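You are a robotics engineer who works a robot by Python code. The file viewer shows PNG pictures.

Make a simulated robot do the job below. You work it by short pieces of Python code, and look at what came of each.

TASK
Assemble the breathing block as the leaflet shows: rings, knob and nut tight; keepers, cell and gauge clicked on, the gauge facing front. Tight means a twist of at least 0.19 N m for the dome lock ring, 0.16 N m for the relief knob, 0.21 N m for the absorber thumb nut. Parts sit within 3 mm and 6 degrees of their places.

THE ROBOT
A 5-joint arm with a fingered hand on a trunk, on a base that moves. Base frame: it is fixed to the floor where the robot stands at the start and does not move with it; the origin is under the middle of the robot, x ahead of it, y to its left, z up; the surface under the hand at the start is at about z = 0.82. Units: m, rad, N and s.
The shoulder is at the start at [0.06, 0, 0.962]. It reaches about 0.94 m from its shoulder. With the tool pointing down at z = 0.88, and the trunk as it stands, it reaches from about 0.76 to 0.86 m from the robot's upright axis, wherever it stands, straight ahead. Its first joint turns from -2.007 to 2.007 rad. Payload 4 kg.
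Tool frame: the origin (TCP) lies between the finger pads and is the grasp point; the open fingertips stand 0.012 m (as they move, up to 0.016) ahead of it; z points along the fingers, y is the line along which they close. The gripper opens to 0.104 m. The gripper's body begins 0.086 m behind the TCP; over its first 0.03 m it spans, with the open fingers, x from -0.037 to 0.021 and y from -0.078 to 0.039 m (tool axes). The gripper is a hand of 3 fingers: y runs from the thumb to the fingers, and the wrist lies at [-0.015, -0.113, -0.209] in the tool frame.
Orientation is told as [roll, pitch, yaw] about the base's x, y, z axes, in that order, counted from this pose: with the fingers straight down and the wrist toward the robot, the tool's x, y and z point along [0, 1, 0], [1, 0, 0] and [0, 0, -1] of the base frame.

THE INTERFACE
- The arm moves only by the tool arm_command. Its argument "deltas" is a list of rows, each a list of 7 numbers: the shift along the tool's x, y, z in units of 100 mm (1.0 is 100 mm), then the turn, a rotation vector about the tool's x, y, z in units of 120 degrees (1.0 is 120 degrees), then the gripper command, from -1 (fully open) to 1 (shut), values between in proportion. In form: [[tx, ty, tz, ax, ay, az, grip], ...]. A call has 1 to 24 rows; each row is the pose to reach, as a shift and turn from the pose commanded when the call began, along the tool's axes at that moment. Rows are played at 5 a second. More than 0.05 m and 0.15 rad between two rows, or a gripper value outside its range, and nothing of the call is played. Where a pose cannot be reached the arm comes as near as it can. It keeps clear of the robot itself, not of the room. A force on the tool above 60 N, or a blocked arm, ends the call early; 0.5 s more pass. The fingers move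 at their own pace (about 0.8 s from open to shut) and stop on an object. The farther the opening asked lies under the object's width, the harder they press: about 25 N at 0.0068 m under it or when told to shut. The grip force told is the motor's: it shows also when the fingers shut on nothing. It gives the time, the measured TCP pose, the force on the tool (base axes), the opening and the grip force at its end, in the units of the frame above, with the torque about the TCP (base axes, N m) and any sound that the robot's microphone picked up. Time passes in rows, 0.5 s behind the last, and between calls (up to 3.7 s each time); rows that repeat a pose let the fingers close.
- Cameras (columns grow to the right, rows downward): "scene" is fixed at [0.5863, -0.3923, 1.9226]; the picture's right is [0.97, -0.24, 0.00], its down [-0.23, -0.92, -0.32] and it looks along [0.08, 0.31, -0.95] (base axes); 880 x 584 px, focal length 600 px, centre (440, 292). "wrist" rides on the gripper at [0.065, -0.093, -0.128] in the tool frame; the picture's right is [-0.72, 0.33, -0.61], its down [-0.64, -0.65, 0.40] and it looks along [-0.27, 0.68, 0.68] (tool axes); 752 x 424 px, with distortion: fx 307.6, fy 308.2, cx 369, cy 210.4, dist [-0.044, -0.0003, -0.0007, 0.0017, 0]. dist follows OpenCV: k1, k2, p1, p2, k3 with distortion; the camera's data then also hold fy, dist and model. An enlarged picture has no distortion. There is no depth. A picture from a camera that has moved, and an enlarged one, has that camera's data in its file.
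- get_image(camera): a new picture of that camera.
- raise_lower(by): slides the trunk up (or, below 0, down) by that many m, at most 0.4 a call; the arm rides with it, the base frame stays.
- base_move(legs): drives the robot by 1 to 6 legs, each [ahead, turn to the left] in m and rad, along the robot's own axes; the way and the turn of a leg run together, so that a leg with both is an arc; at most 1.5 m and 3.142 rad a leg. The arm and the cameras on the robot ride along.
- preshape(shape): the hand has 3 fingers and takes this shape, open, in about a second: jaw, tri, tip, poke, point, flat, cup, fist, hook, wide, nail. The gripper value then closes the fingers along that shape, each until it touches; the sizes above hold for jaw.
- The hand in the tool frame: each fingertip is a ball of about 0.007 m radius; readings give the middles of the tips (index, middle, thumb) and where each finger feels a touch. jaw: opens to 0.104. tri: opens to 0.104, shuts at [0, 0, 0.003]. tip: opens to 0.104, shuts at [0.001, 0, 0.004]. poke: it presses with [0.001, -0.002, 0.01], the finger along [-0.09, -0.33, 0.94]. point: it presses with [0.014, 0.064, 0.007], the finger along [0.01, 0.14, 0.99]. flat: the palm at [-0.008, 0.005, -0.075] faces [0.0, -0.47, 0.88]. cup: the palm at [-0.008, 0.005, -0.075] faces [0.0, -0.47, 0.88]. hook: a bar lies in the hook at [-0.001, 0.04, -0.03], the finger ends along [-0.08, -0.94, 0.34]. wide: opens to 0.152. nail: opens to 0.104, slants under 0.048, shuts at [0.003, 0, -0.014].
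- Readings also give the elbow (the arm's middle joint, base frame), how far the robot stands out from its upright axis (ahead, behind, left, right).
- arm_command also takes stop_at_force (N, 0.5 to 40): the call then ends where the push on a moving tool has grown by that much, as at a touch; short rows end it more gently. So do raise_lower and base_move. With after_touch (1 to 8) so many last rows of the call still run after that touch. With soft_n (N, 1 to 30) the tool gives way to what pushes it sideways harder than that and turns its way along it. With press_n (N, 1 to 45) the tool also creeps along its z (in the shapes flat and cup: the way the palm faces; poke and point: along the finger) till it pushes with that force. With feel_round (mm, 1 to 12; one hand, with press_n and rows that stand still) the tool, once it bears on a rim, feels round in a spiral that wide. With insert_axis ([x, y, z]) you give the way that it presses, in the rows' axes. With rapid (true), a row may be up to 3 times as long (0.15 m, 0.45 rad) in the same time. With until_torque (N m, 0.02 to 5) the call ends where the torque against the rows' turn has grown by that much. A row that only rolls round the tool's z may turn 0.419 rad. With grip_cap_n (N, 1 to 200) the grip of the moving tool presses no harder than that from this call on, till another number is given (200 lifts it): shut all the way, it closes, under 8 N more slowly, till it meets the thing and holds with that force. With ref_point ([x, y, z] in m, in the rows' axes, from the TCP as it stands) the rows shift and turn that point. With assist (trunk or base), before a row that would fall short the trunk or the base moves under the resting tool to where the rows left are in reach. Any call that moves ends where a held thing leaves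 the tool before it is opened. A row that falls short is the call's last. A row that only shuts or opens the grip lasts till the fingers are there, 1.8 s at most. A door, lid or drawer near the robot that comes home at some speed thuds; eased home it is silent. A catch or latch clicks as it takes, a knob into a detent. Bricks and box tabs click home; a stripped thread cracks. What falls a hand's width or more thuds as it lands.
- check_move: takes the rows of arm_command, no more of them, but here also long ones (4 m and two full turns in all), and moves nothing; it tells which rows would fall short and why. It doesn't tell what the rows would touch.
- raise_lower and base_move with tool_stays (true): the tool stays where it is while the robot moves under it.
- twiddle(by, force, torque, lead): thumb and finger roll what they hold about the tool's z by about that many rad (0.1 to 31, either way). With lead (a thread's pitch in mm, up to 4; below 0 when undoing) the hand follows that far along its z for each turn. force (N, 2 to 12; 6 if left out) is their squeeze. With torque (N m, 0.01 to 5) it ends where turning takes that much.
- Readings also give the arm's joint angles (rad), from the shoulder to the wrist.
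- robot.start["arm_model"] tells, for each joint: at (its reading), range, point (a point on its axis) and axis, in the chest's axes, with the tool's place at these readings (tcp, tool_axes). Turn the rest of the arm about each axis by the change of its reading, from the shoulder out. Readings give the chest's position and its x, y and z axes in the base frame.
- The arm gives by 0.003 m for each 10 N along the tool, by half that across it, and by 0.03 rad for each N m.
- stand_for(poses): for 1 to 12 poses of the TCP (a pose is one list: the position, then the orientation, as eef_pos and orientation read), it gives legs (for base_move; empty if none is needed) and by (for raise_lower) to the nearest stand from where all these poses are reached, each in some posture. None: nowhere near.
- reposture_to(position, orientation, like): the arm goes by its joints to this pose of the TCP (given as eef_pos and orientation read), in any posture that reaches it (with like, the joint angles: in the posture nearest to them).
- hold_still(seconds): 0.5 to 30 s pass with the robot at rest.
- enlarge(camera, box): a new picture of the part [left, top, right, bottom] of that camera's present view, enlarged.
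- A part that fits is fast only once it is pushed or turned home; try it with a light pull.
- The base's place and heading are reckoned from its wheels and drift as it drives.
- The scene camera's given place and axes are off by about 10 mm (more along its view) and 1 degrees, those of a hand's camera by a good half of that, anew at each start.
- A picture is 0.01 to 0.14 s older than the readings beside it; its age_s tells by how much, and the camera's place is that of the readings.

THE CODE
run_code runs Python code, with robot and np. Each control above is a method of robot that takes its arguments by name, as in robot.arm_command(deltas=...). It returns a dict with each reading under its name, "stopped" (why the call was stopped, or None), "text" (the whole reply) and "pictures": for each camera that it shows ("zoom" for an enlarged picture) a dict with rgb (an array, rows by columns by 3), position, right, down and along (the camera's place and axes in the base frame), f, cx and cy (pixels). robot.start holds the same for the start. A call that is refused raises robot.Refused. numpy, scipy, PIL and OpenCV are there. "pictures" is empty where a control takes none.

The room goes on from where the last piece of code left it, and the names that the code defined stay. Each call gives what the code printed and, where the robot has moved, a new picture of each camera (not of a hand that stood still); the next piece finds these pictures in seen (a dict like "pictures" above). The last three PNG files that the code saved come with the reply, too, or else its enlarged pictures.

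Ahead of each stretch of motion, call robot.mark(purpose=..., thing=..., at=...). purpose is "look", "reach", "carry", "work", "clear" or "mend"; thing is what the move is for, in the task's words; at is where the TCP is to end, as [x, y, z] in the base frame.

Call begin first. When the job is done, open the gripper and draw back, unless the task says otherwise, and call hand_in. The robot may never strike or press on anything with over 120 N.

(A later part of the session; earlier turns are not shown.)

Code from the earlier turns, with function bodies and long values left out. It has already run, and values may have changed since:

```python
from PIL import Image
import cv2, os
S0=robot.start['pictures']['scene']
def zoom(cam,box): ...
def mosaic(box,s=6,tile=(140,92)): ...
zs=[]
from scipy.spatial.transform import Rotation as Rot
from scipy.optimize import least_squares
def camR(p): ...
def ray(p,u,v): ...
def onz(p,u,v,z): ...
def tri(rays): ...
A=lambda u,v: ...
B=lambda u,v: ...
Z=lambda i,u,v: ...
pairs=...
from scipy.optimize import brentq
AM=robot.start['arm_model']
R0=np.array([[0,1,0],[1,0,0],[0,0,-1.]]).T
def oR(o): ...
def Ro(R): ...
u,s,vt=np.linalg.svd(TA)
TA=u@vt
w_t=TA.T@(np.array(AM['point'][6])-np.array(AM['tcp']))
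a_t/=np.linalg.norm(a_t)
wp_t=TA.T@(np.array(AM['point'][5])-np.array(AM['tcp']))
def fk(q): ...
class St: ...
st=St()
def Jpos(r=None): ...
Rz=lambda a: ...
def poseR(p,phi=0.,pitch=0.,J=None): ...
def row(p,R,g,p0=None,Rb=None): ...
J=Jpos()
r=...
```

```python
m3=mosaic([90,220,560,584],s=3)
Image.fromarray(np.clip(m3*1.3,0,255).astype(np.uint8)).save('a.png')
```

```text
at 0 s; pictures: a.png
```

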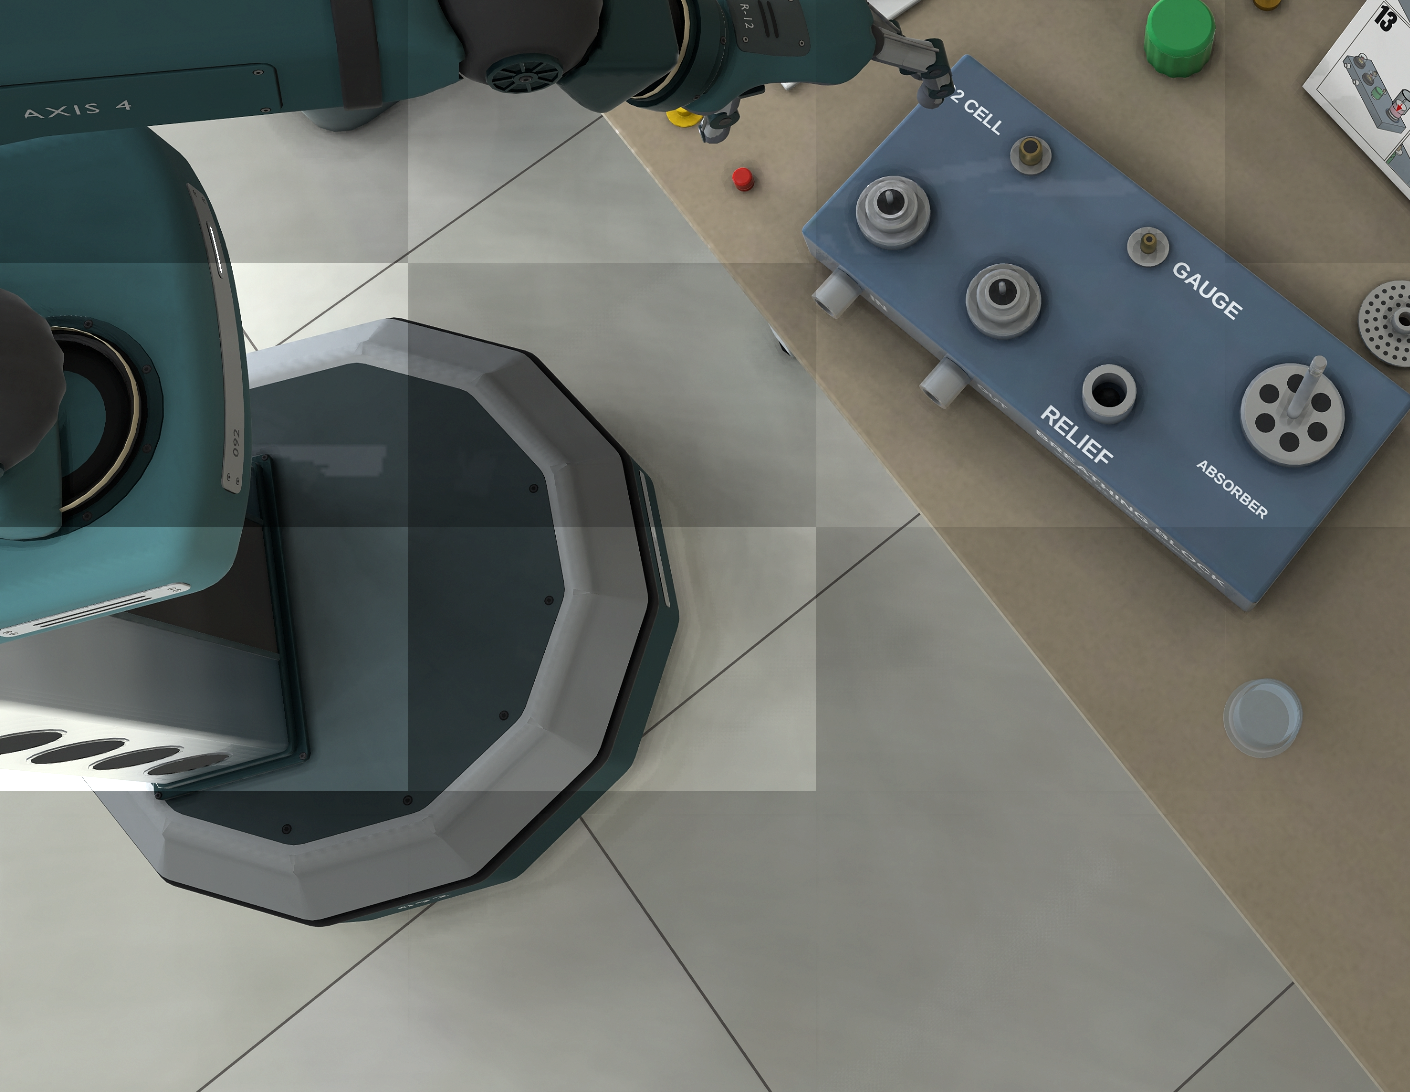

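```python
print({k:v for k,v in robot.start.items() if k not in('pictures','text','arm_model')})
print(r.keys())
def corr(p,c):
    R=camR(p); q=dict(p); R2=R@Rot.from_rotvec(c[3:]).as_matrix()
    q['position']=np.array(p['position'])+R@c[:3]; q['right'],q['down'],q['along']=R2.T; q.pop('rgb',None); return q
def proj(p,X):
    Y=(np.atleast_2d(X)-np.array(p['position']))@camR(p)
    return np.c_[p['f']*Y[:,0]/Y[:,2]+p['cx'],p['f']*Y[:,1]/Y[:,2]+p['cy']]
keys=[k for k in pairs if k not in('blue','or2')]
tips=np.array(robot.start['fingertips'])@st.R.T+st.p
def res(x):
    s=corr(S0,x[:6]); out=[]; P={}
    for k in keys:
        a,b=pairs[k]; X,e=tri([ray(s,*a),ray(corr(b[0],x[6:]),b[1],b[2])]); P[k]=X
        out+=list((proj(s,X)[0]-a)/0.4)
    out+=list((proj(s,tips[2])[0]-A(193,1065))/1.)+list((proj(s,tips[1])[0]-A(550,1005))/1.)
    out+=[(P['blockFL'][2]-P['blockBL'][2])/.001,(P['tray c1'][2]-P['tray c2'][2])/.001,(P['keeper'][2]-.832)/.005,(P['leafBL'][2]-.823)/.005]
    out+=list(x[:3]/.01)+list(x[3:6]/.012)+list(x[6:9]/.004)+list(x[9:]/.007)
    res.P=P
    return out
o=least_squares(res,np.zeros(12),loss='soft_l1'); print(o.x,np.round(o.fun,1))
for k,v in res.P.items(): print(k,v)
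Sc=corr(S0,o.x[:6])
e1,e2=onz(Sc,293,258,.82),onz(Sc,550,584,.82); print(e1,e2)
tt=(e1-e2)[:2]/np.linalg.norm((e1-e2)[:2]); nn=np.array([tt[1],-tt[0]]); print(np.degrees(np.arctan2(nn[1],nn[0])),nn@e1[:2])
for k,(uv,z) in {'cart':(A(995,258),.82),'ring2':(A(1405,615),.835),'lid':(A(1211,424),.84),'dome1':(A(814,345),.82),'disc2':(B(1379,793),.82),'keeper':(A(237,1143),.83),'v1':(B(238,303),.87),'leafBL':(A(1171,993),.82),'base':((316,425),.1)}.items():
    X=onz(Sc,*uv,z); print(k,X,nn@X[:2],tt@X[:2])
```

```text
{'stopped': None, 't': 0.0, 'eef_pos': [0.564, 0.0114, 1.0202], 'orientation': [-0.003, 0.0, -0.001], 'force': [0.3, 0.5, 0.5], 'torque': [-0.01, -0.02, -0.02], 'finger_gap': 0.1037, 'gripper_force': 0.0, 'shape': 'jaw', 'fingertips': [[0.0056, 0.0581, 0.0026], [-0.0109, 0.0594, 0.0044], [0.0005, -0.0592, 0.0025]], 'joint angles': [0.007, 0.012, 0.0, 1.868, 0.0, 0.616, -0.005], 'elbow': [0.1001, -0.0013, 1.3006], 'trunk travel left (down, up)': [-0.475, 0.515], 'robot x, y, heading': [-0.0054, -0.0016, -0.005], 'stands out': [0.64, 0.286, 0.326, 0.326], 'chest position': [-0.0009, 0.0014, 0.9623], 'chest axes': [[1.0, 0.0, 0.0], [0.0, 1.0, -0.0001], [0.0, 0.0001, 1.0]]}
dict_keys(['stopped', 'text', 'every row is in reach', 'fingertips at the last pose, as now bent (base frame)', 'pictures'])
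[-0.0001  0.0068 -0.0008  0.0178  0.0053  0.0099 -0.0019 -0.0005 -0.0026 -0.0015 -0.0004 -0.0031] [ 0.   0.2 -0.  -0.1  0.  -0.2  0.  -0.1  0.  -0.2 -0.   0.1 -0.  -0.   0.   0.2  0.4 -0.2  0.  -0.  -0.1  0.2  0.3 -0.2 -0.1  0.2  0.2 -0.7 -0.1  0.4 -0.7
 -1.1  0.4  0.8  0.7 -0.1 -0.3  0.5 -0.   0.7 -0.1  1.5  0.4  0.8 -0.5 -0.1 -0.7 -0.2 -0.1 -0.4]
spring top [0.7706 0.2582 0.8647]
lid hole [0.9604 0.2653 0.8476]
nut hole [0.9298 0.1054 0.8398]
poppet top [0.8681 0.0987 0.861 ]
knob top [0.7993 0.0791 0.8596]
cell top [0.7567 0.1526 0.859 ]
tray c1 [0.7781 0.3081 0.8277]
tray c2 [0.8124 0.2283 0.8278]
keeper [0.4998 0.0578 0.8307]
cellport [0.6798 0.008  0.8881]
pin1 [ 0.5884 -0.0081  0.9095]
blockFL [ 0.5317 -0.0032  0.8702]
blockBL [0.6581 0.0868 0.8695]
leafBL [0.8722 0.0294 0.8256]
leafTR [ 1.1793 -0.289   1.0881]
[0.4219 0.1276 0.82  ] [ 0.733  -0.5604  0.82  ]
24.334838629963166 0.4369872851955026
cart [0.904  0.3881 0.82  ] 0.9835722621653916 -0.018890913625207523
ring2 [1.0144 0.164  0.835 ] 0.9918856139537802 -0.268573529444791
lid [0.963  0.2699 0.84  ] 0.9886654588778935 -0.150952125947478
dome1 [0.815  0.3643 0.82  ] 0.8926942454351097 -0.003907211052114124
disc2 [ 0.9526 -0.2809  0.82  ] 0.7521899365557362 -0.6484742492798176
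keeper [0.4995 0.058  0.83  ] 0.4789980805395602 -0.15295113101914268
v1 [ 0.5883 -0.0059  0.87  ] 0.5336517998518467 -0.24777282284712593
leafBL [0.8733 0.031  0.82  ] 0.8085057348654117 -0.3316367969262499
base [ 0.2884 -0.0803  0.1   ] 0.22966006165602404 -0.19199954939267616
at 0 s; pictures: none, as the robot has not moved
```

```python
LOG=[]
def upd(r,show=True):
    st.r=r; LOG.append({k:v for k,v in r.items() if k!='pictures'})
    st.pm=np.array(r['eef_pos']); st.Rm=oR(r['orientation'])
    if show: print('t',r['t'],'p',r['eef_pos'],'o',r['orientation'],'F',r['force'],'T',r['torque'],'gap',r['finger_gap'],'gf',r['gripper_force'],'stop',r['stopped'],{k:v for k,v in r.items() if k not in robot.start and k!='pictures'})
    return r
robot.mark(purpose='reach',thing='first orange gasket',at=[0.70,0.045,1.38])
r=upd(robot.raise_lower(by=0.36))
r=upd(robot.base_move(legs=[[0,-0.783],[0.267,0],[0,1.208]]))
print(r['text'])
```

```text
t 4.8 p [0.5655, 0.0107, 1.3792] o [-0.003, 0.0, -0.001] F [0.1, -0.1, -0.3] T [0.0, 0.01, 0.01] gap 0.1037 gf 0.0 stop None {}
t 11.6 p [0.6987, 0.0502, 1.3791] o [-0.004, 0.0, 0.419] F [0.2, 0.8, -0.7] T [0.02, -0.01, -0.02] gap 0.1037 gf 0.1 stop None {}
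t: 11.6
eef_pos: [0.6987, 0.0502, 1.3791]
orientation: [-0.004, 0.0, 0.419]
force: [0.2, 0.8, -0.7]
torque: [0.02, -0.01, -0.02]
finger_gap: 0.1037
gripper_force: 0.1
shape: jaw
fingertips: [[0.0056, 0.0581, 0.0026], [-0.0109, 0.0594, 0.0044], [0.0005, -0.0592, 0.0025]]
joint angles: [0.007, 0.012, 0.0, 1.868, 0.0, 0.616, -0.005]
elbow: [0.2809, -0.1501, 1.6614]
trunk travel left (down, up): [-0.835, 0.155]
robot x, y, heading: [0.1896, -0.1915, 0.427]
stands out: [0.64, 0.286, 0.326, 0.326]
chest position: [0.1884, -0.191, 1.3218]
chest axes: [[0.913, 0.4081, 0.0001], [-0.4081, 0.913, -0.0003], [-0.0002, 0.0002, 1.0]]
at 12 s; pictures: scene, wrist
```

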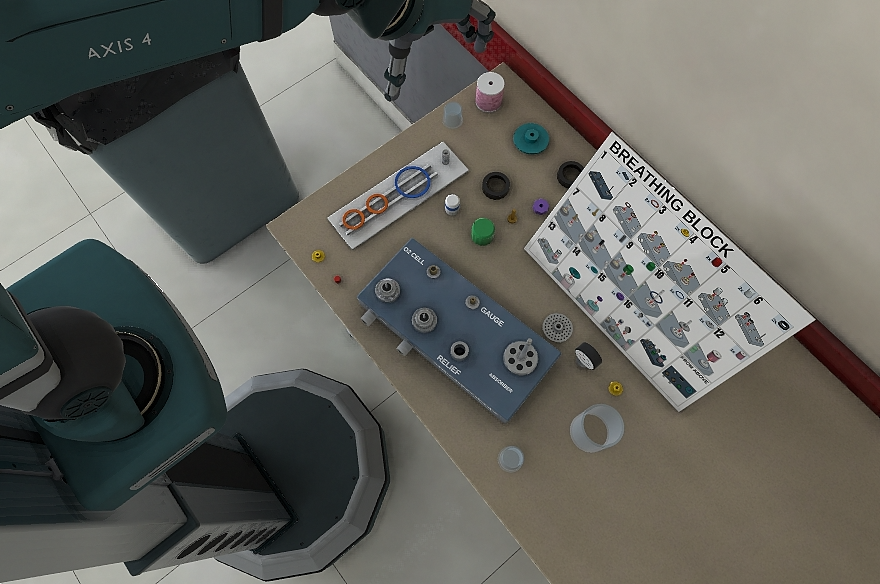

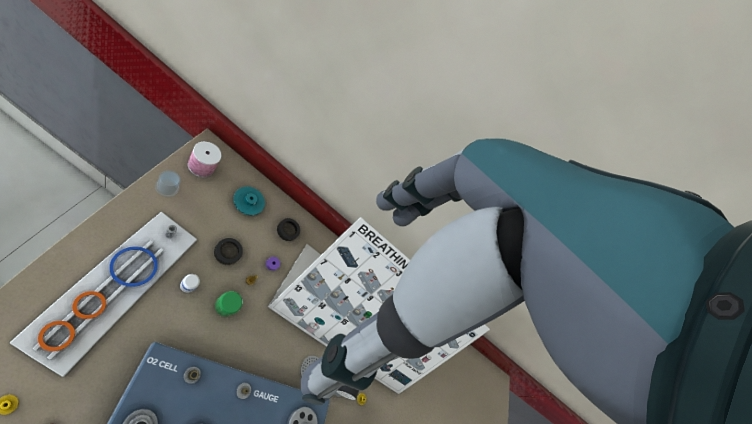

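```python
st.p=st.pm.copy(); st.R=st.Rm.copy()
VIEWS=[]   # every enlarged picture, with the stand it was taken from
EPOCH=1
def shot(cam,box):
    z=dict(zoom(cam,box)); z['cam']=cam; z['epoch']=EPOCH; z['t']=st.r['t']; z['r']=LOG[-1]; VIEWS.append(z); return z
for z in zs: z.update(cam='wrist',epoch=0,t=0.,r={k:v for k,v in robot.start.items() if k!='pictures'}); VIEWS.append(z)
REF=[]
for (cx,cy) in [(360,240),(430,180),(500,110),(520,205),(420,300),(510,340),(590,370),(560,440)]:
    REF.append(shot('scene',[cx-73,cy-48.5,cx+73,cy+48.5]))
WH=[shot('wrist',b) for b in [[0,280,200,424],[130,120,330,250],[130,220,330,340],[110,310,330,424],[280,340,430,424]]]
Image.fromarray(WH[-1]['rgb']).save('a.png'); Image.fromarray(REF[0]['rgb']).resize((1760,1168),Image.BICUBIC).save('b.png')
Image.fromarray(REF[4]['rgb']).resize((1760,1168),Image.BICUBIC).save('c.png')
```

```text
at 12 s; pictures: a.png, b.png, c.png
```

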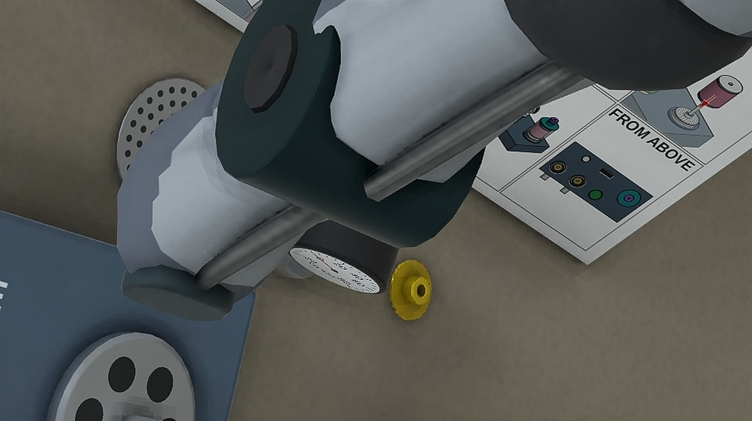

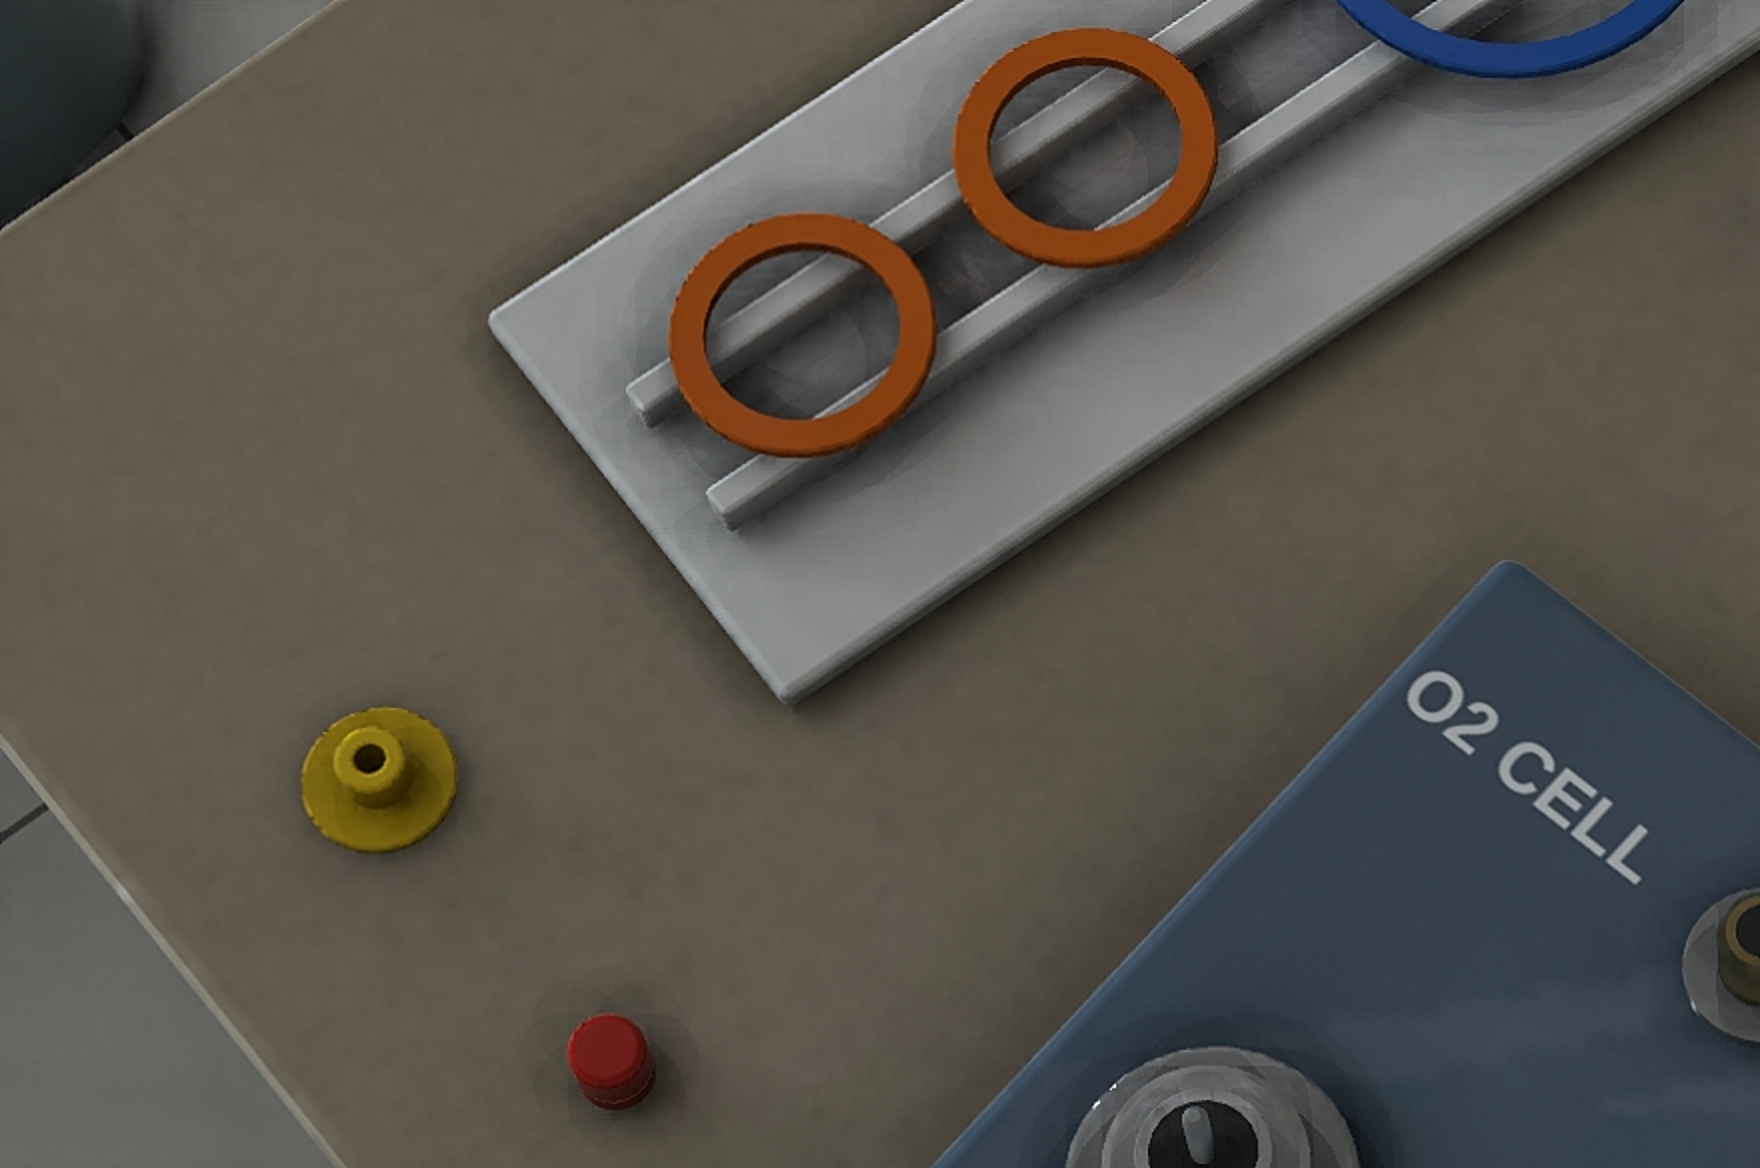

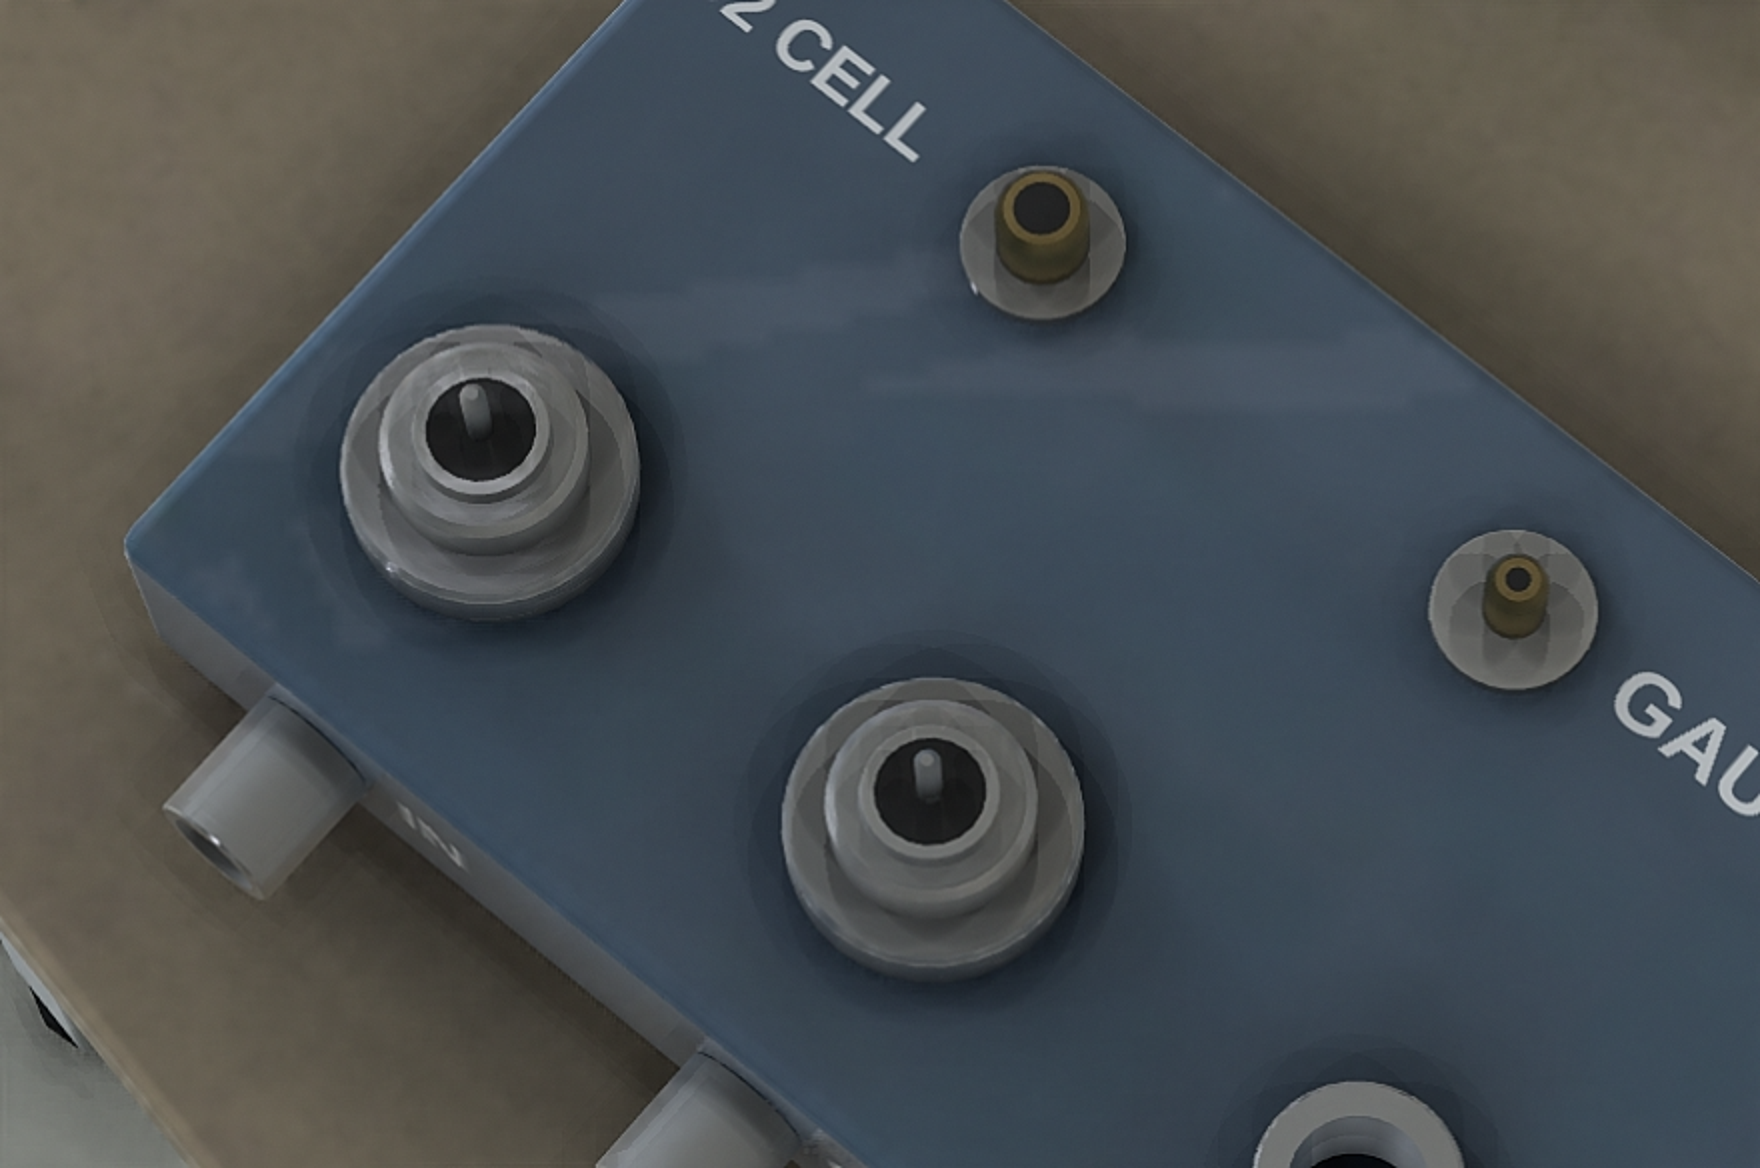

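```python
from scipy import ndimage as ndi
CAL=dict(s=o.x[:6].copy(),w=o.x[6:].copy(),ep={0:np.zeros(3),1:np.zeros(3)},n={})
def cam(v,C=None):
    C=C or CAL
    q={k:v[k] for k in('position','right','down','along','f','cx','cy')}
    if v['cam']=='scene': return corr(q,C['s'])
    q=corr(q,C['w']); R=camR(q); P=q['position']
    n=C['n'].get(v['t'])
    if n is not None:
        tp=np.array(v['r']['eef_pos']); Rn=Rot.from_rotvec(n[3:]).as_matrix(); P=tp+n[:3]+Rn@(P-tp); R=Rn@R
    e=C['ep'][v['epoch']]; c=np.array([.7,0,0])
    P=Rz(e[2])@(P-c)+c+[e[0],e[1],0]; R=Rz(e[2])@R
    q['position']=P; q['right'],q['down'],q['along']=R.T; return q
def rect(v,X,half,res_=0.0001,N=None):
    c=cam(v); n=int(round(half/res_)); g=np.arange(-n,n+1)*res_
    e1,e2=(np.array([1.,0,0]),np.array([0,1.,0])) if N is None else N
    gx,gy=np.meshgrid(g,-g); P=np.array(X)+gx.reshape(-1,1)*e1+gy.reshape(-1,1)*e2
    uv=proj(c,P).reshape(2*n+1,2*n+1,2).astype(np.float32)
    im=cv2.remap(v['rgb'],uv[...,0],uv[...,1],cv2.INTER_CUBIC,borderMode=cv2.BORDER_REPLICATE)
    h,w=v['rgb'].shape[:2]; ok=(uv[...,0]>2)&(uv[...,0]<w-3)&(uv[...,1]>2)&(uv[...,1]<h-3)
    return im,ok,n
def fitc(v,X,r,search=.004,pol=0,dr=.06,arc=None,fixr=False,chan=None,band=.0006):
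    """circle of radius r, level at X[2]; pol +1: brighter outside. gives centre, radius, share of the rim found, picture"""
    rs=max(.00005,min(.00015,r/60)); im,ok,n=rect(v,X,r*(1+dr)+search+.002,rs)
    f=im.astype(np.float32)
    if chan is not None: f=(f@np.array(chan,np.float32))[...,None]
    elif pol: f=f.mean(2,keepdims=True)
    c0=cam(v); pxs=np.linalg.norm(np.array(X)-c0['position'])/c0['f']
    f=ndi.gaussian_filter(f,(max(1,.7*pxs/rs),)*2+(0,))
    gy,gx=np.gradient(f,axis=(0,1)); gx*=ok[...,None]; gy*=ok[...,None]
    th=np.linspace(0,2*np.pi,120,endpoint=False) if arc is None else np.radians(np.concatenate([np.arange(a,b,2.) for a,b in arc]))
    cs,sn=np.cos(th),-np.sin(th)
    def rad(px,py):
        g=np.stack([ndi.map_coordinates(gx[...,k],[py,px],order=1)*cs+ndi.map_coordinates(gy[...,k],[py,px],order=1)*sn for k in range(f.shape[2])],-1)
        return np.maximum(g[...,0]*pol,0) if pol else np.linalg.norm(g,axis=-1)
    stp=max(1,int(search/rs/25)); s=np.arange(-int(search/rs),int(search/rs)+1,stp); ox,oy=[a.ravel() for a in np.meshgrid(s,s)]
    best=(-1,)
    for rr in ([r/rs] if fixr else np.linspace(1-dr,1+dr,5)*r/rs):
        sc=np.sqrt(rad(n+ox[:,None]+rr*cs,n+oy[:,None]+rr*sn)).mean(1); i=sc.argmax()
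        if sc[i]>best[0]: best=(sc[i],n+ox[i],n+oy[i],rr)
    c=np.array(best[1:],float)
    for b in (band,band*.6):
        d=np.arange(-b/rs-1,b/rs+1.01,.25)[:,None]
        G=rad(c[0]+(c[2]+d)*cs,c[1]+(c[2]+d)*sn); i=G.argmax(0); m=G.max(0)
        good=(m>.25*np.percentile(m,75))&(i>0)&(i<len(d)-1)
        ex=(c[0]+(c[2]+d[i,0])*cs)[good]; ey=(c[1]+(c[2]+d[i,0])*sn)[good]
        if good.sum()<8: return None
        o_=least_squares(lambda p:np.r_[np.hypot(ex-p[0],ey-p[1])-(r/rs if fixr else p[2]),1e-3*(p[2]-r/rs)],c,loss='cauchy',f_scale=max(.7,.4*pxs/rs)); c=o_.x
    inl=np.abs(o_.fun[:-1])<max(1.5,.8*pxs/rs)
    Xc=np.array([X[0]+(c[0]-n)*rs,X[1]-(c[1]-n)*rs,X[2]])
    k=240/im.shape[0]; pic=cv2.resize(np.clip(im*1.3,0,255).astype(np.uint8),(240,240),interpolation=cv2.INTER_AREA)
    for a,b_,g in list(zip(ex,ey,inl))[::3]: cv2.circle(pic,(int((a+.5)*k),int((b_+.5)*k)),1,(0,255,0) if g else (255,0,255),-1)
    return dict(X=Xc,r=c[2]*rs,q=inl.sum()/len(th),pic=pic,uv=proj(c0,Xc)[0],v=v)
def sheet(items,name='a.png',cols=6):
    T=[]
    for lab,pic in items:
        p=pic.copy(); cv2.putText(p,lab,(3,14),0,.45,(255,255,0),1); T.append(p)
    while len(T)%cols and len(T)>cols: T.append(np.zeros_like(T[0]))
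    Image.fromarray(np.vstack([np.hstack(T[i:i+cols]) for i in range(0,len(T),cols)])).save(name)
def inview(v,X,m=15):
    c=cam(v); uv=proj(c,X)[0]; h,w=v['rgb'].shape[:2]
    return (np.array(X)-c['position'])@c['along']>0 and m<uv[0]<w-m and m<uv[1]<h-m
Sc=corr(S0,CAL['s'])
LM={}
def addlm(k,uv,z,r,pol): LM[k]=dict(X=onz(Sc,*uv,z),r=r,pol=pol)
addlm('lid',A(1211,424),.8476,.0045,1); addlm('nut',A(1256,778),.84,.004,1); addlm('cart',A(1004,165),.885,.0045,1)
addlm('cellport',A(716,1094),.888,.0044,1); addlm('gport',B(665,348),.888,.002,1)
addlm('v1',B(234,286),.892,.0083,1); addlm('v2',B(421,437),.892,.0083,1)
addlm('cellfl',B(468,208),.872,.0127,-1); addlm('gfl',B(663,361),.872,.0127,-1)
addlm('disc2',B(1385,789),.832,.0027,1); addlm('sieve',B(1093,483),.834,.0045,1); addlm('relief',B(598,599),.89,.0105,1)
LM['disc1']=dict(X=onz(cam(REF[0]),368/2,758/2,.832),r=.0027,pol=1)
for i,uv in enumerate([(865,605),(858,654),(898,686),(945,669),(951,620)]): addlm(f'ab{i}',B(*uv),.878,.006,1)
OBS=[]
def observe(views,keys=None,search=.004,qmin=.55,name='a.png',add=True):
    it=[];new=[]
    for k in keys or LM:
        L=LM[k]; done=set()
        for v in sorted(views,key=lambda v:-v['f']):
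            if (v['cam'],v['t']) in done or not inview(v,L['X'],25): continue
            m=fitc(v,L['X'],L['r'],search=search,pol=L['pol'],dr=.08)
            if m is None: continue
            good=m['q']>qmin; m['k']=k
            it.append((f"{k} {v['cam'][0]}{v['t']} r{m['r']*1e3:.1f} q{m['q']:.2f}",m['pic']))
            if good: done.add((v['cam'],v['t'])); new.append(m)
    if add: OBS.extend(new)
    if name and it: sheet(it,name,cols=7)
    return new
n1=observe(REF,name='a.png'); n2=observe(zs,name='b.png'); n3=observe(WH,search=.010,name='c.png')
```

```text
at 12 s; pictures: a.png, b.png, c.png
```

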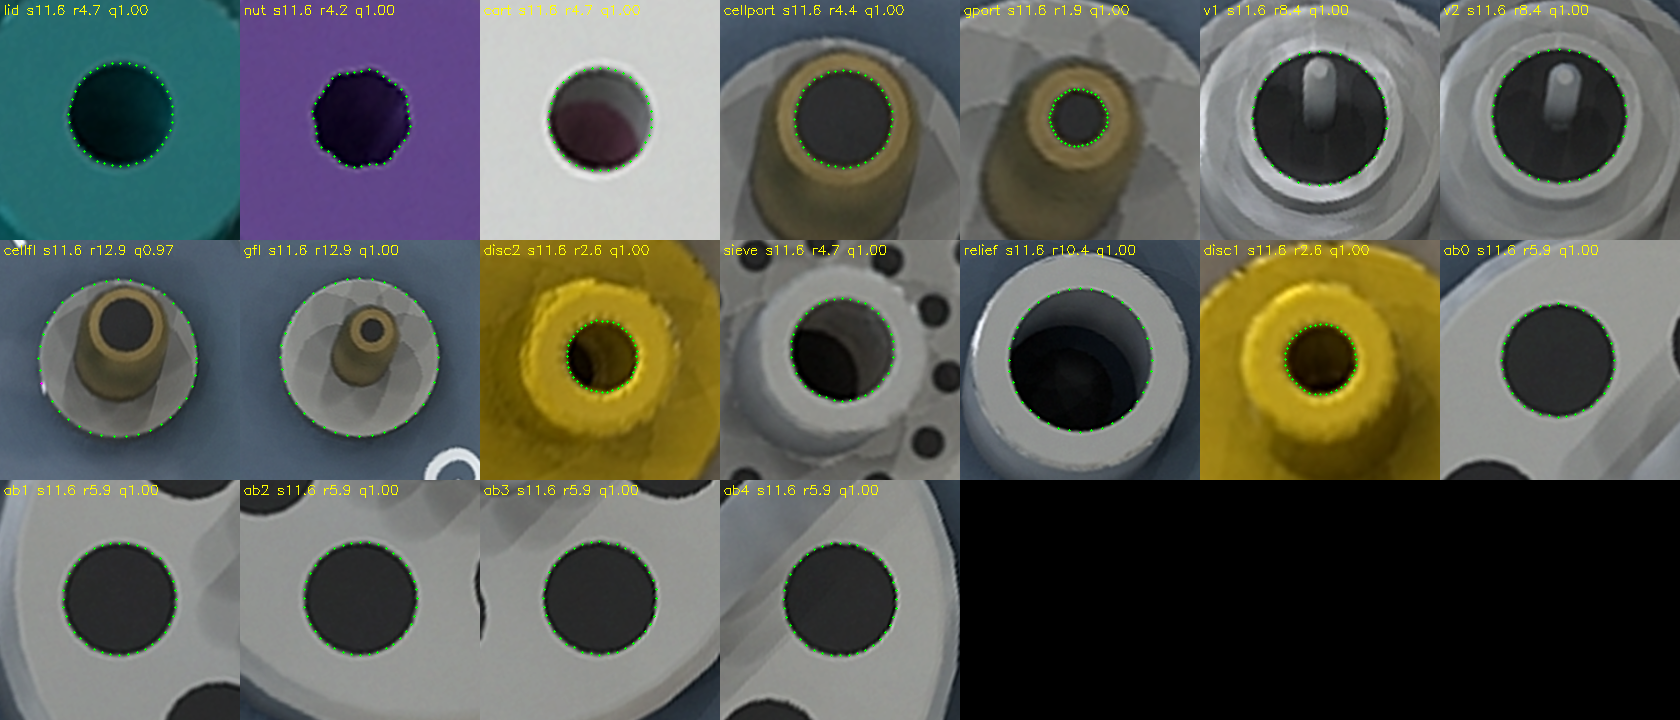

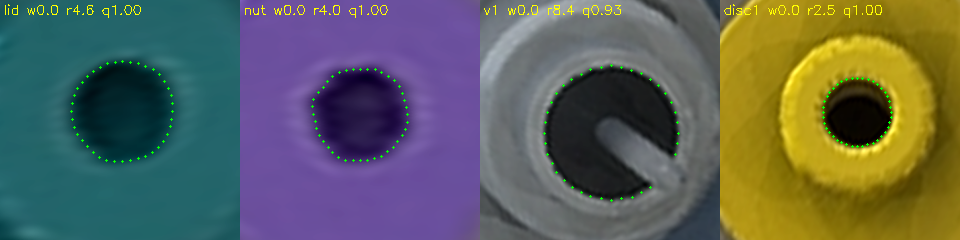

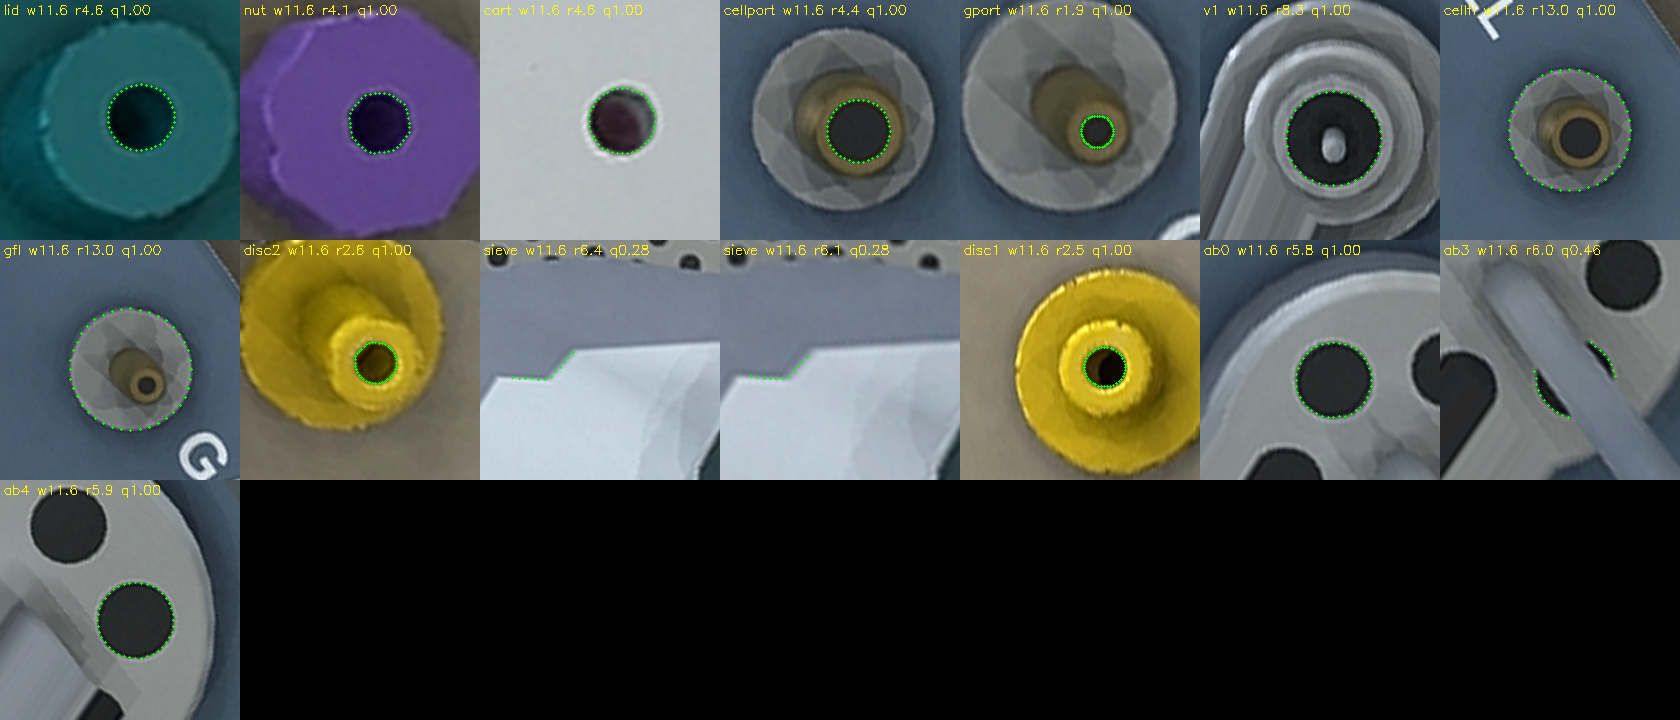

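```python
S0v=dict(S0); S0v.update(cam='scene',epoch=0,t=0.)
for k in ['spring top','poppet top','knob top','cell top','tray c1','tray c2','keeper','pin1','blockFL','blockBL','leafBL']:
    a,b=pairs[k]; LM['m_'+k]=dict(X=res.P[k].copy(),r=None,pol=0)
    OBS.append(dict(k='m_'+k,v=S0v,uv=np.array(a),sig=.0012)); OBS.append(dict(k='m_'+k,v=b[0],uv=np.array(b[1:]),sig=.0012))
b=pairs['cellport'][1]; OBS.append(dict(k='cellport',v=b[0],uv=np.array(b[1:]),sig=.0005))
SAMEZ=[('v1','v2'),('cellfl','gfl'),('disc1','disc2'),('ab0','ab1'),('ab0','ab2'),('ab0','ab3'),('ab0','ab4')]
COAX=[('cellport','cellfl'),('gport','gfl')]
EXTRA=[]   # (function of C,P) -> residuals
REFEP=1
def BA(verbose=True):
    ks=sorted({m['k'] for m in OBS}); eps=[e for e in CAL['ep'] if e!=REFEP]
    ts=sorted({m['v']['t'] for m in OBS if m['v']['cam']=='wrist'})
    x0=np.r_[CAL['s'],CAL['w'],np.concatenate([CAL['ep'][e] for e in eps]),np.concatenate([CAL['n'].get(t,np.zeros(6)) for t in ts]),np.concatenate([LM[k]['X'] for k in ks])]
    def un(x):
        C=dict(s=x[:6],w=x[6:12],ep={REFEP:np.zeros(3)},n={}); i=12
        for e in eps: C['ep'][e]=x[i:i+3]; i+=3
        for t in ts: C['n'][t]=x[i:i+6]; i+=6
        return C,dict(zip(ks,x[i:].reshape(-1,3)))
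    groups={}
    for m in OBS: groups.setdefault((m['v']['cam'],m['v']['t'] if m['v']['cam']=='wrist' else 0),[]).append(m)
    G=[(g[0]['v'],g,np.array([[(m['uv'][0]-m['v']['cx'])/m['v']['f'],(m['uv'][1]-m['v']['cy'])/m['v']['f'],1] for m in g]),np.array([m.get('sig',.00015) for m in g])) for g in groups.values()]
    def f(x):
        C,P=un(x); out=[]
        for v,g,d,sg in G:
            c=cam(v,C); R=np.array([c['right'],c['down'],c['along']]).T
            Y=(np.array([P[m['k']] for m in g])-c['position'])@R
            out.append(((Y[:,:2]-d[:,:2]*Y[:,2:])/(sg*np.linalg.norm(d,axis=1))[:,None]).ravel())
        out.append([(P[a][2]-P[b][2])/.0002 for a,b in SAMEZ if a in P and b in P])
        for a,b in COAX:
            if a in P and b in P: out.append((P[a]-P[b])[:2]/.0002)
        out+=[C['s'][:3]/.01,C['s'][3:]/.012,C['w'][:3]/.004,C['w'][3:]/.007]
        for e in eps: out.append(C['ep'][e]/[.01,.01,.02])
        for t in ts: out+=[C['n'][t][:3]/.0006,C['n'][t][3:]/.002]
        out.append([(P[k][2]-LM[k]['X'][2])/.05 for k in ks])
        for fn in EXTRA: out.append(fn(C,P))
        return np.concatenate(out)
    o_=least_squares(f,x0,loss='soft_l1',x_scale=.001,max_nfev=30)
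    C,P=un(o_.x); CAL.update(s=C['s'].copy(),w=C['w'].copy()); CAL['ep'].update(C['ep']); CAL['n'].update(C['n'])
    cov=np.linalg.inv(o_.jac.T@o_.jac); sd=np.sqrt(np.diag(cov)); SC,SP=un(sd)
    for k in ks: LM[k]['X']=P[k].copy(); LM[k]['sd']=SP[k]
    i=0
    for v,g,d,sg in G:
        e=o_.fun[i:i+2*len(g)].reshape(-1,2); i+=2*len(g)
        if verbose: print(v['cam'],v['t'],len(g),'rms',np.sqrt((e**2).mean()).round(2),[(m['k'],np.round(x,1)) for m,x in zip(g,e) if np.abs(x).max()>3],np.round(C['n'].get(v['t'],np.zeros(6))*1e3,1) if v['cam']=='wrist' else '')
    print('s',CAL['s']*1e3,'\nw',CAL['w']*1e3,'sd',np.round(SC['w']*1e3,1),'\nep',CAL['ep'])
def showlm(ks=None):
    for k in ks or LM: print(k,LM[k]['X'],np.round(LM[k].get('sd',np.zeros(3))*1e3,1))
EXTRA.append(lambda C,P:np.r_[(proj(corr(S0,C['s']),Rz(C['ep'][0][2])@(tips[2]-[.7,0,0])+[.7+C['ep'][0][0],C['ep'][0][1],0])[0]-A(193,1065))/1.5,(proj(corr(S0,C['s']),Rz(C['ep'][0][2])@(tips[1]-[.7,0,0])+[.7+C['ep'][0][0],C['ep'][0][1],0])[0]-A(550,1005))/1.5])
BA(); showlm()
```

```text
scene 11.6 29 rms 0.09 [] 
wrist 0.0 16 rms 0.15 [] [-0.   0.   0.1 -0.   1.  -0.1]
wrist 11.6 12 rms 0.18 [] [ 0.   0.  -0.1 -0.1 -0.4  0.2]
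s [ 1.792  10.9999 -3.1304 18.0783  4.4697  9.5218] 
w [-1.7284 -2.065  -2.873  -6.3945 -3.8095 -6.7081] sd [3.6 2.3 2.7 6.9 4.  6.6] 
ep {0: array([-0.0002, -0.0037,  0.0023]), 1: array([0., 0., 0.])}
lid [0.9623 0.2652 0.8422] [3.6 4.3 5.3]
nut [0.9314 0.1034 0.8352] [3.2 4.2 4.8]
cart [0.9032 0.3854 0.8805] [4.2 3.9 5.7]
cellport [0.6802 0.0047 0.8859] [3.1 3.5 4.1]
gport [ 0.7351 -0.0723  0.8858] [3.2 3.6 4.1]
v1 [ 0.5882 -0.0119  0.8934] [3.2 3.6 4. ]
v2 [ 0.6401 -0.0849  0.8934] [3.3 3.6 4. ]
cellfl [0.6802 0.0047 0.8716] [3.1 3.6 4.1]
gfl [ 0.7351 -0.0723  0.8716] [3.2 3.7 4.1]
disc2 [ 0.9526 -0.2851  0.8289] [4.3 4.8 4.2]
sieve [ 0.8848 -0.1477  0.834 ] [14.3 12.6 50. ]
relief [ 0.6864 -0.1582  0.89  ] [ 6.1 12.4 50. ]
disc1 [0.4711 0.1146 0.8289] [3.6 4.  4.2]
ab0 [ 0.7789 -0.1818  0.8788] [3.5 3.9 4.1]
ab1 [ 0.7714 -0.1981  0.8788] [3.6 3.9 4.1]
ab2 [ 0.7818 -0.2127  0.8788] [3.7 3.9 4.1]
ab3 [ 0.7997 -0.211   0.8788] [3.7 4.  4.1]
ab4 [ 0.8072 -0.1947  0.8789] [3.6 4.  4.1]
m_spring top [0.7712 0.2569 0.8606] [3.9 4.  5.4]
m_poppet top [0.8691 0.0964 0.8572] [3.4 4.  5. ]
m_knob top [0.7999 0.0764 0.8563] [3.4 3.8 4.9]
m_cell top [0.7571 0.1503 0.8555] [3.5 3.8 5. ]
m_tray c1 [0.7788 0.3077 0.8226] [4.2 4.2 5.9]
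m_tray c2 [0.8132 0.2269 0.8232] [3.8 4.1 5.5]
m_keeper [0.4989 0.0542 0.8288] [3.6 4.1 5.5]
m_pin1 [ 0.5882 -0.012   0.9083] [3.3 3.6 4.5]
m_blockFL [ 0.5312 -0.0072  0.869 ] [3.5 3.9 4.8]
m_blockBL [0.6581 0.0838 0.867 ] [3.4 3.7 4.8]
m_leafBL [0.8731 0.0266 0.8217] [3.5 4.2 5. ]
at 12 s; pictures: none, as the robot has not moved
```

```python
def multi(views,X,r,lab='',**kw):
    ms=[];done=set()
    for v in sorted(views,key=lambda v:-v['f']):
        if (v['cam'],v['t']) in done or not inview(v,X,20): continue
        m=fitc(v,X,r,**kw)
        if m is None: continue
        PICS.append((f"{lab} {v['cam'][0]}{v['t']} r{m['r']*1e3:.1f} q{m['q']:.2f}",m['pic']))
        if m['q']>.4: ms.append(m); done.add((v['cam'],v['t']))
    if len(ms)>1:
        Xn,e=tri([ray(cam(m['v']),*m['uv']) for m in ms])
        rr=[m['r']*(cam(m['v'])['position'][2]-Xn[2])/(cam(m['v'])['position'][2]-X[2]) for m in ms]
        print(lab,Xn,'r',np.round(np.array(rr)*1e3,2),'res',np.round(np.array(e)*1e3,2)); return Xn,ms
    if ms: print(lab,'(1 view)',ms[0]['X'],'r',round(ms[0]['r']*1e3,2)); return ms[0]['X'],ms
    print(lab,'none'); return None,ms
PICS=[]; ALL=REF+zs+WH
c0=cam(REF[0]); ORG=[1,-.3,-.7]
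g1,_=multi(ALL,onz(c0,802/2,333/2,.833),.021,'g1o',chan=ORG,pol=-1); multi(ALL,g1,.0157,'g1i',chan=ORG,pol=1)
g2,_=multi(ALL,onz(c0,1086/2,146/2,.833),.021,'g2o',chan=ORG,pol=-1); multi(ALL,g2,.0157,'g2i',chan=ORG,pol=1)
V1=LM['v1']['X']
multi(ALL,np.r_[V1[:2],.890],.0157,'boss',search=.002); multi(ALL,np.r_[V1[:2],.881],.023,'base',search=.002,pol=-1)
sheet(PICS,'a.png')
for a,b in [((627,390),(327,131)),((644,411),(357,141)),((707,492),(469,162)),((724,514),(498,170)),((489,320),(106,150)),((787,697),(632,250))]:
    X,e=tri([ray(c0,a[0]/2,a[1]/2),ray(cam(zs[1]),*Z(1,*b)[1:])]); print(X,np.round(e,4))
print(onz(c0,1200/2,0,.830),onz(c0,627/2,390/2,.830))
```

```text
g1o [0.556  0.1698 0.8347] r [22.41 22.29] res [0.01 0.01]
g1i [0.5561 0.1696 0.8358] r [16.4  16.38] res [0.02 0.02]
g2o [0.6094 0.1922 0.8343] r [22.45 22.32 22.49] res [0.13 0.08 0.2 ]
g2i [0.6095 0.1921 0.8352] r [16.44 16.37 16.31] res [0.22 0.01 0.22]
boss [ 0.5882 -0.0119  0.8888] r [15.91 16.   15.88] res [0.01 0.05 0.04]
base [ 0.5882 -0.0119  0.8784] r [22.87 22.97 22.95] res [0.06 0.07 0.05]
[0.5257 0.1687 0.831 ] [0.0002 0.0002]
[0.5273 0.1641 0.8305] [0.0002 0.0002]
[0.5347 0.1466 0.8312] [0. 0.]
[0.5365 0.1416 0.8316] [0.0002 0.0002]
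[0.5051 0.1918 0.8226] [0.0001 0.0001]
[0.5394 0.1108 0.8222] [0.0003 0.0003]
[0.6349 0.217  0.83  ] [0.5255 0.1691 0.83  ]
at 12 s; pictures: a.png
```

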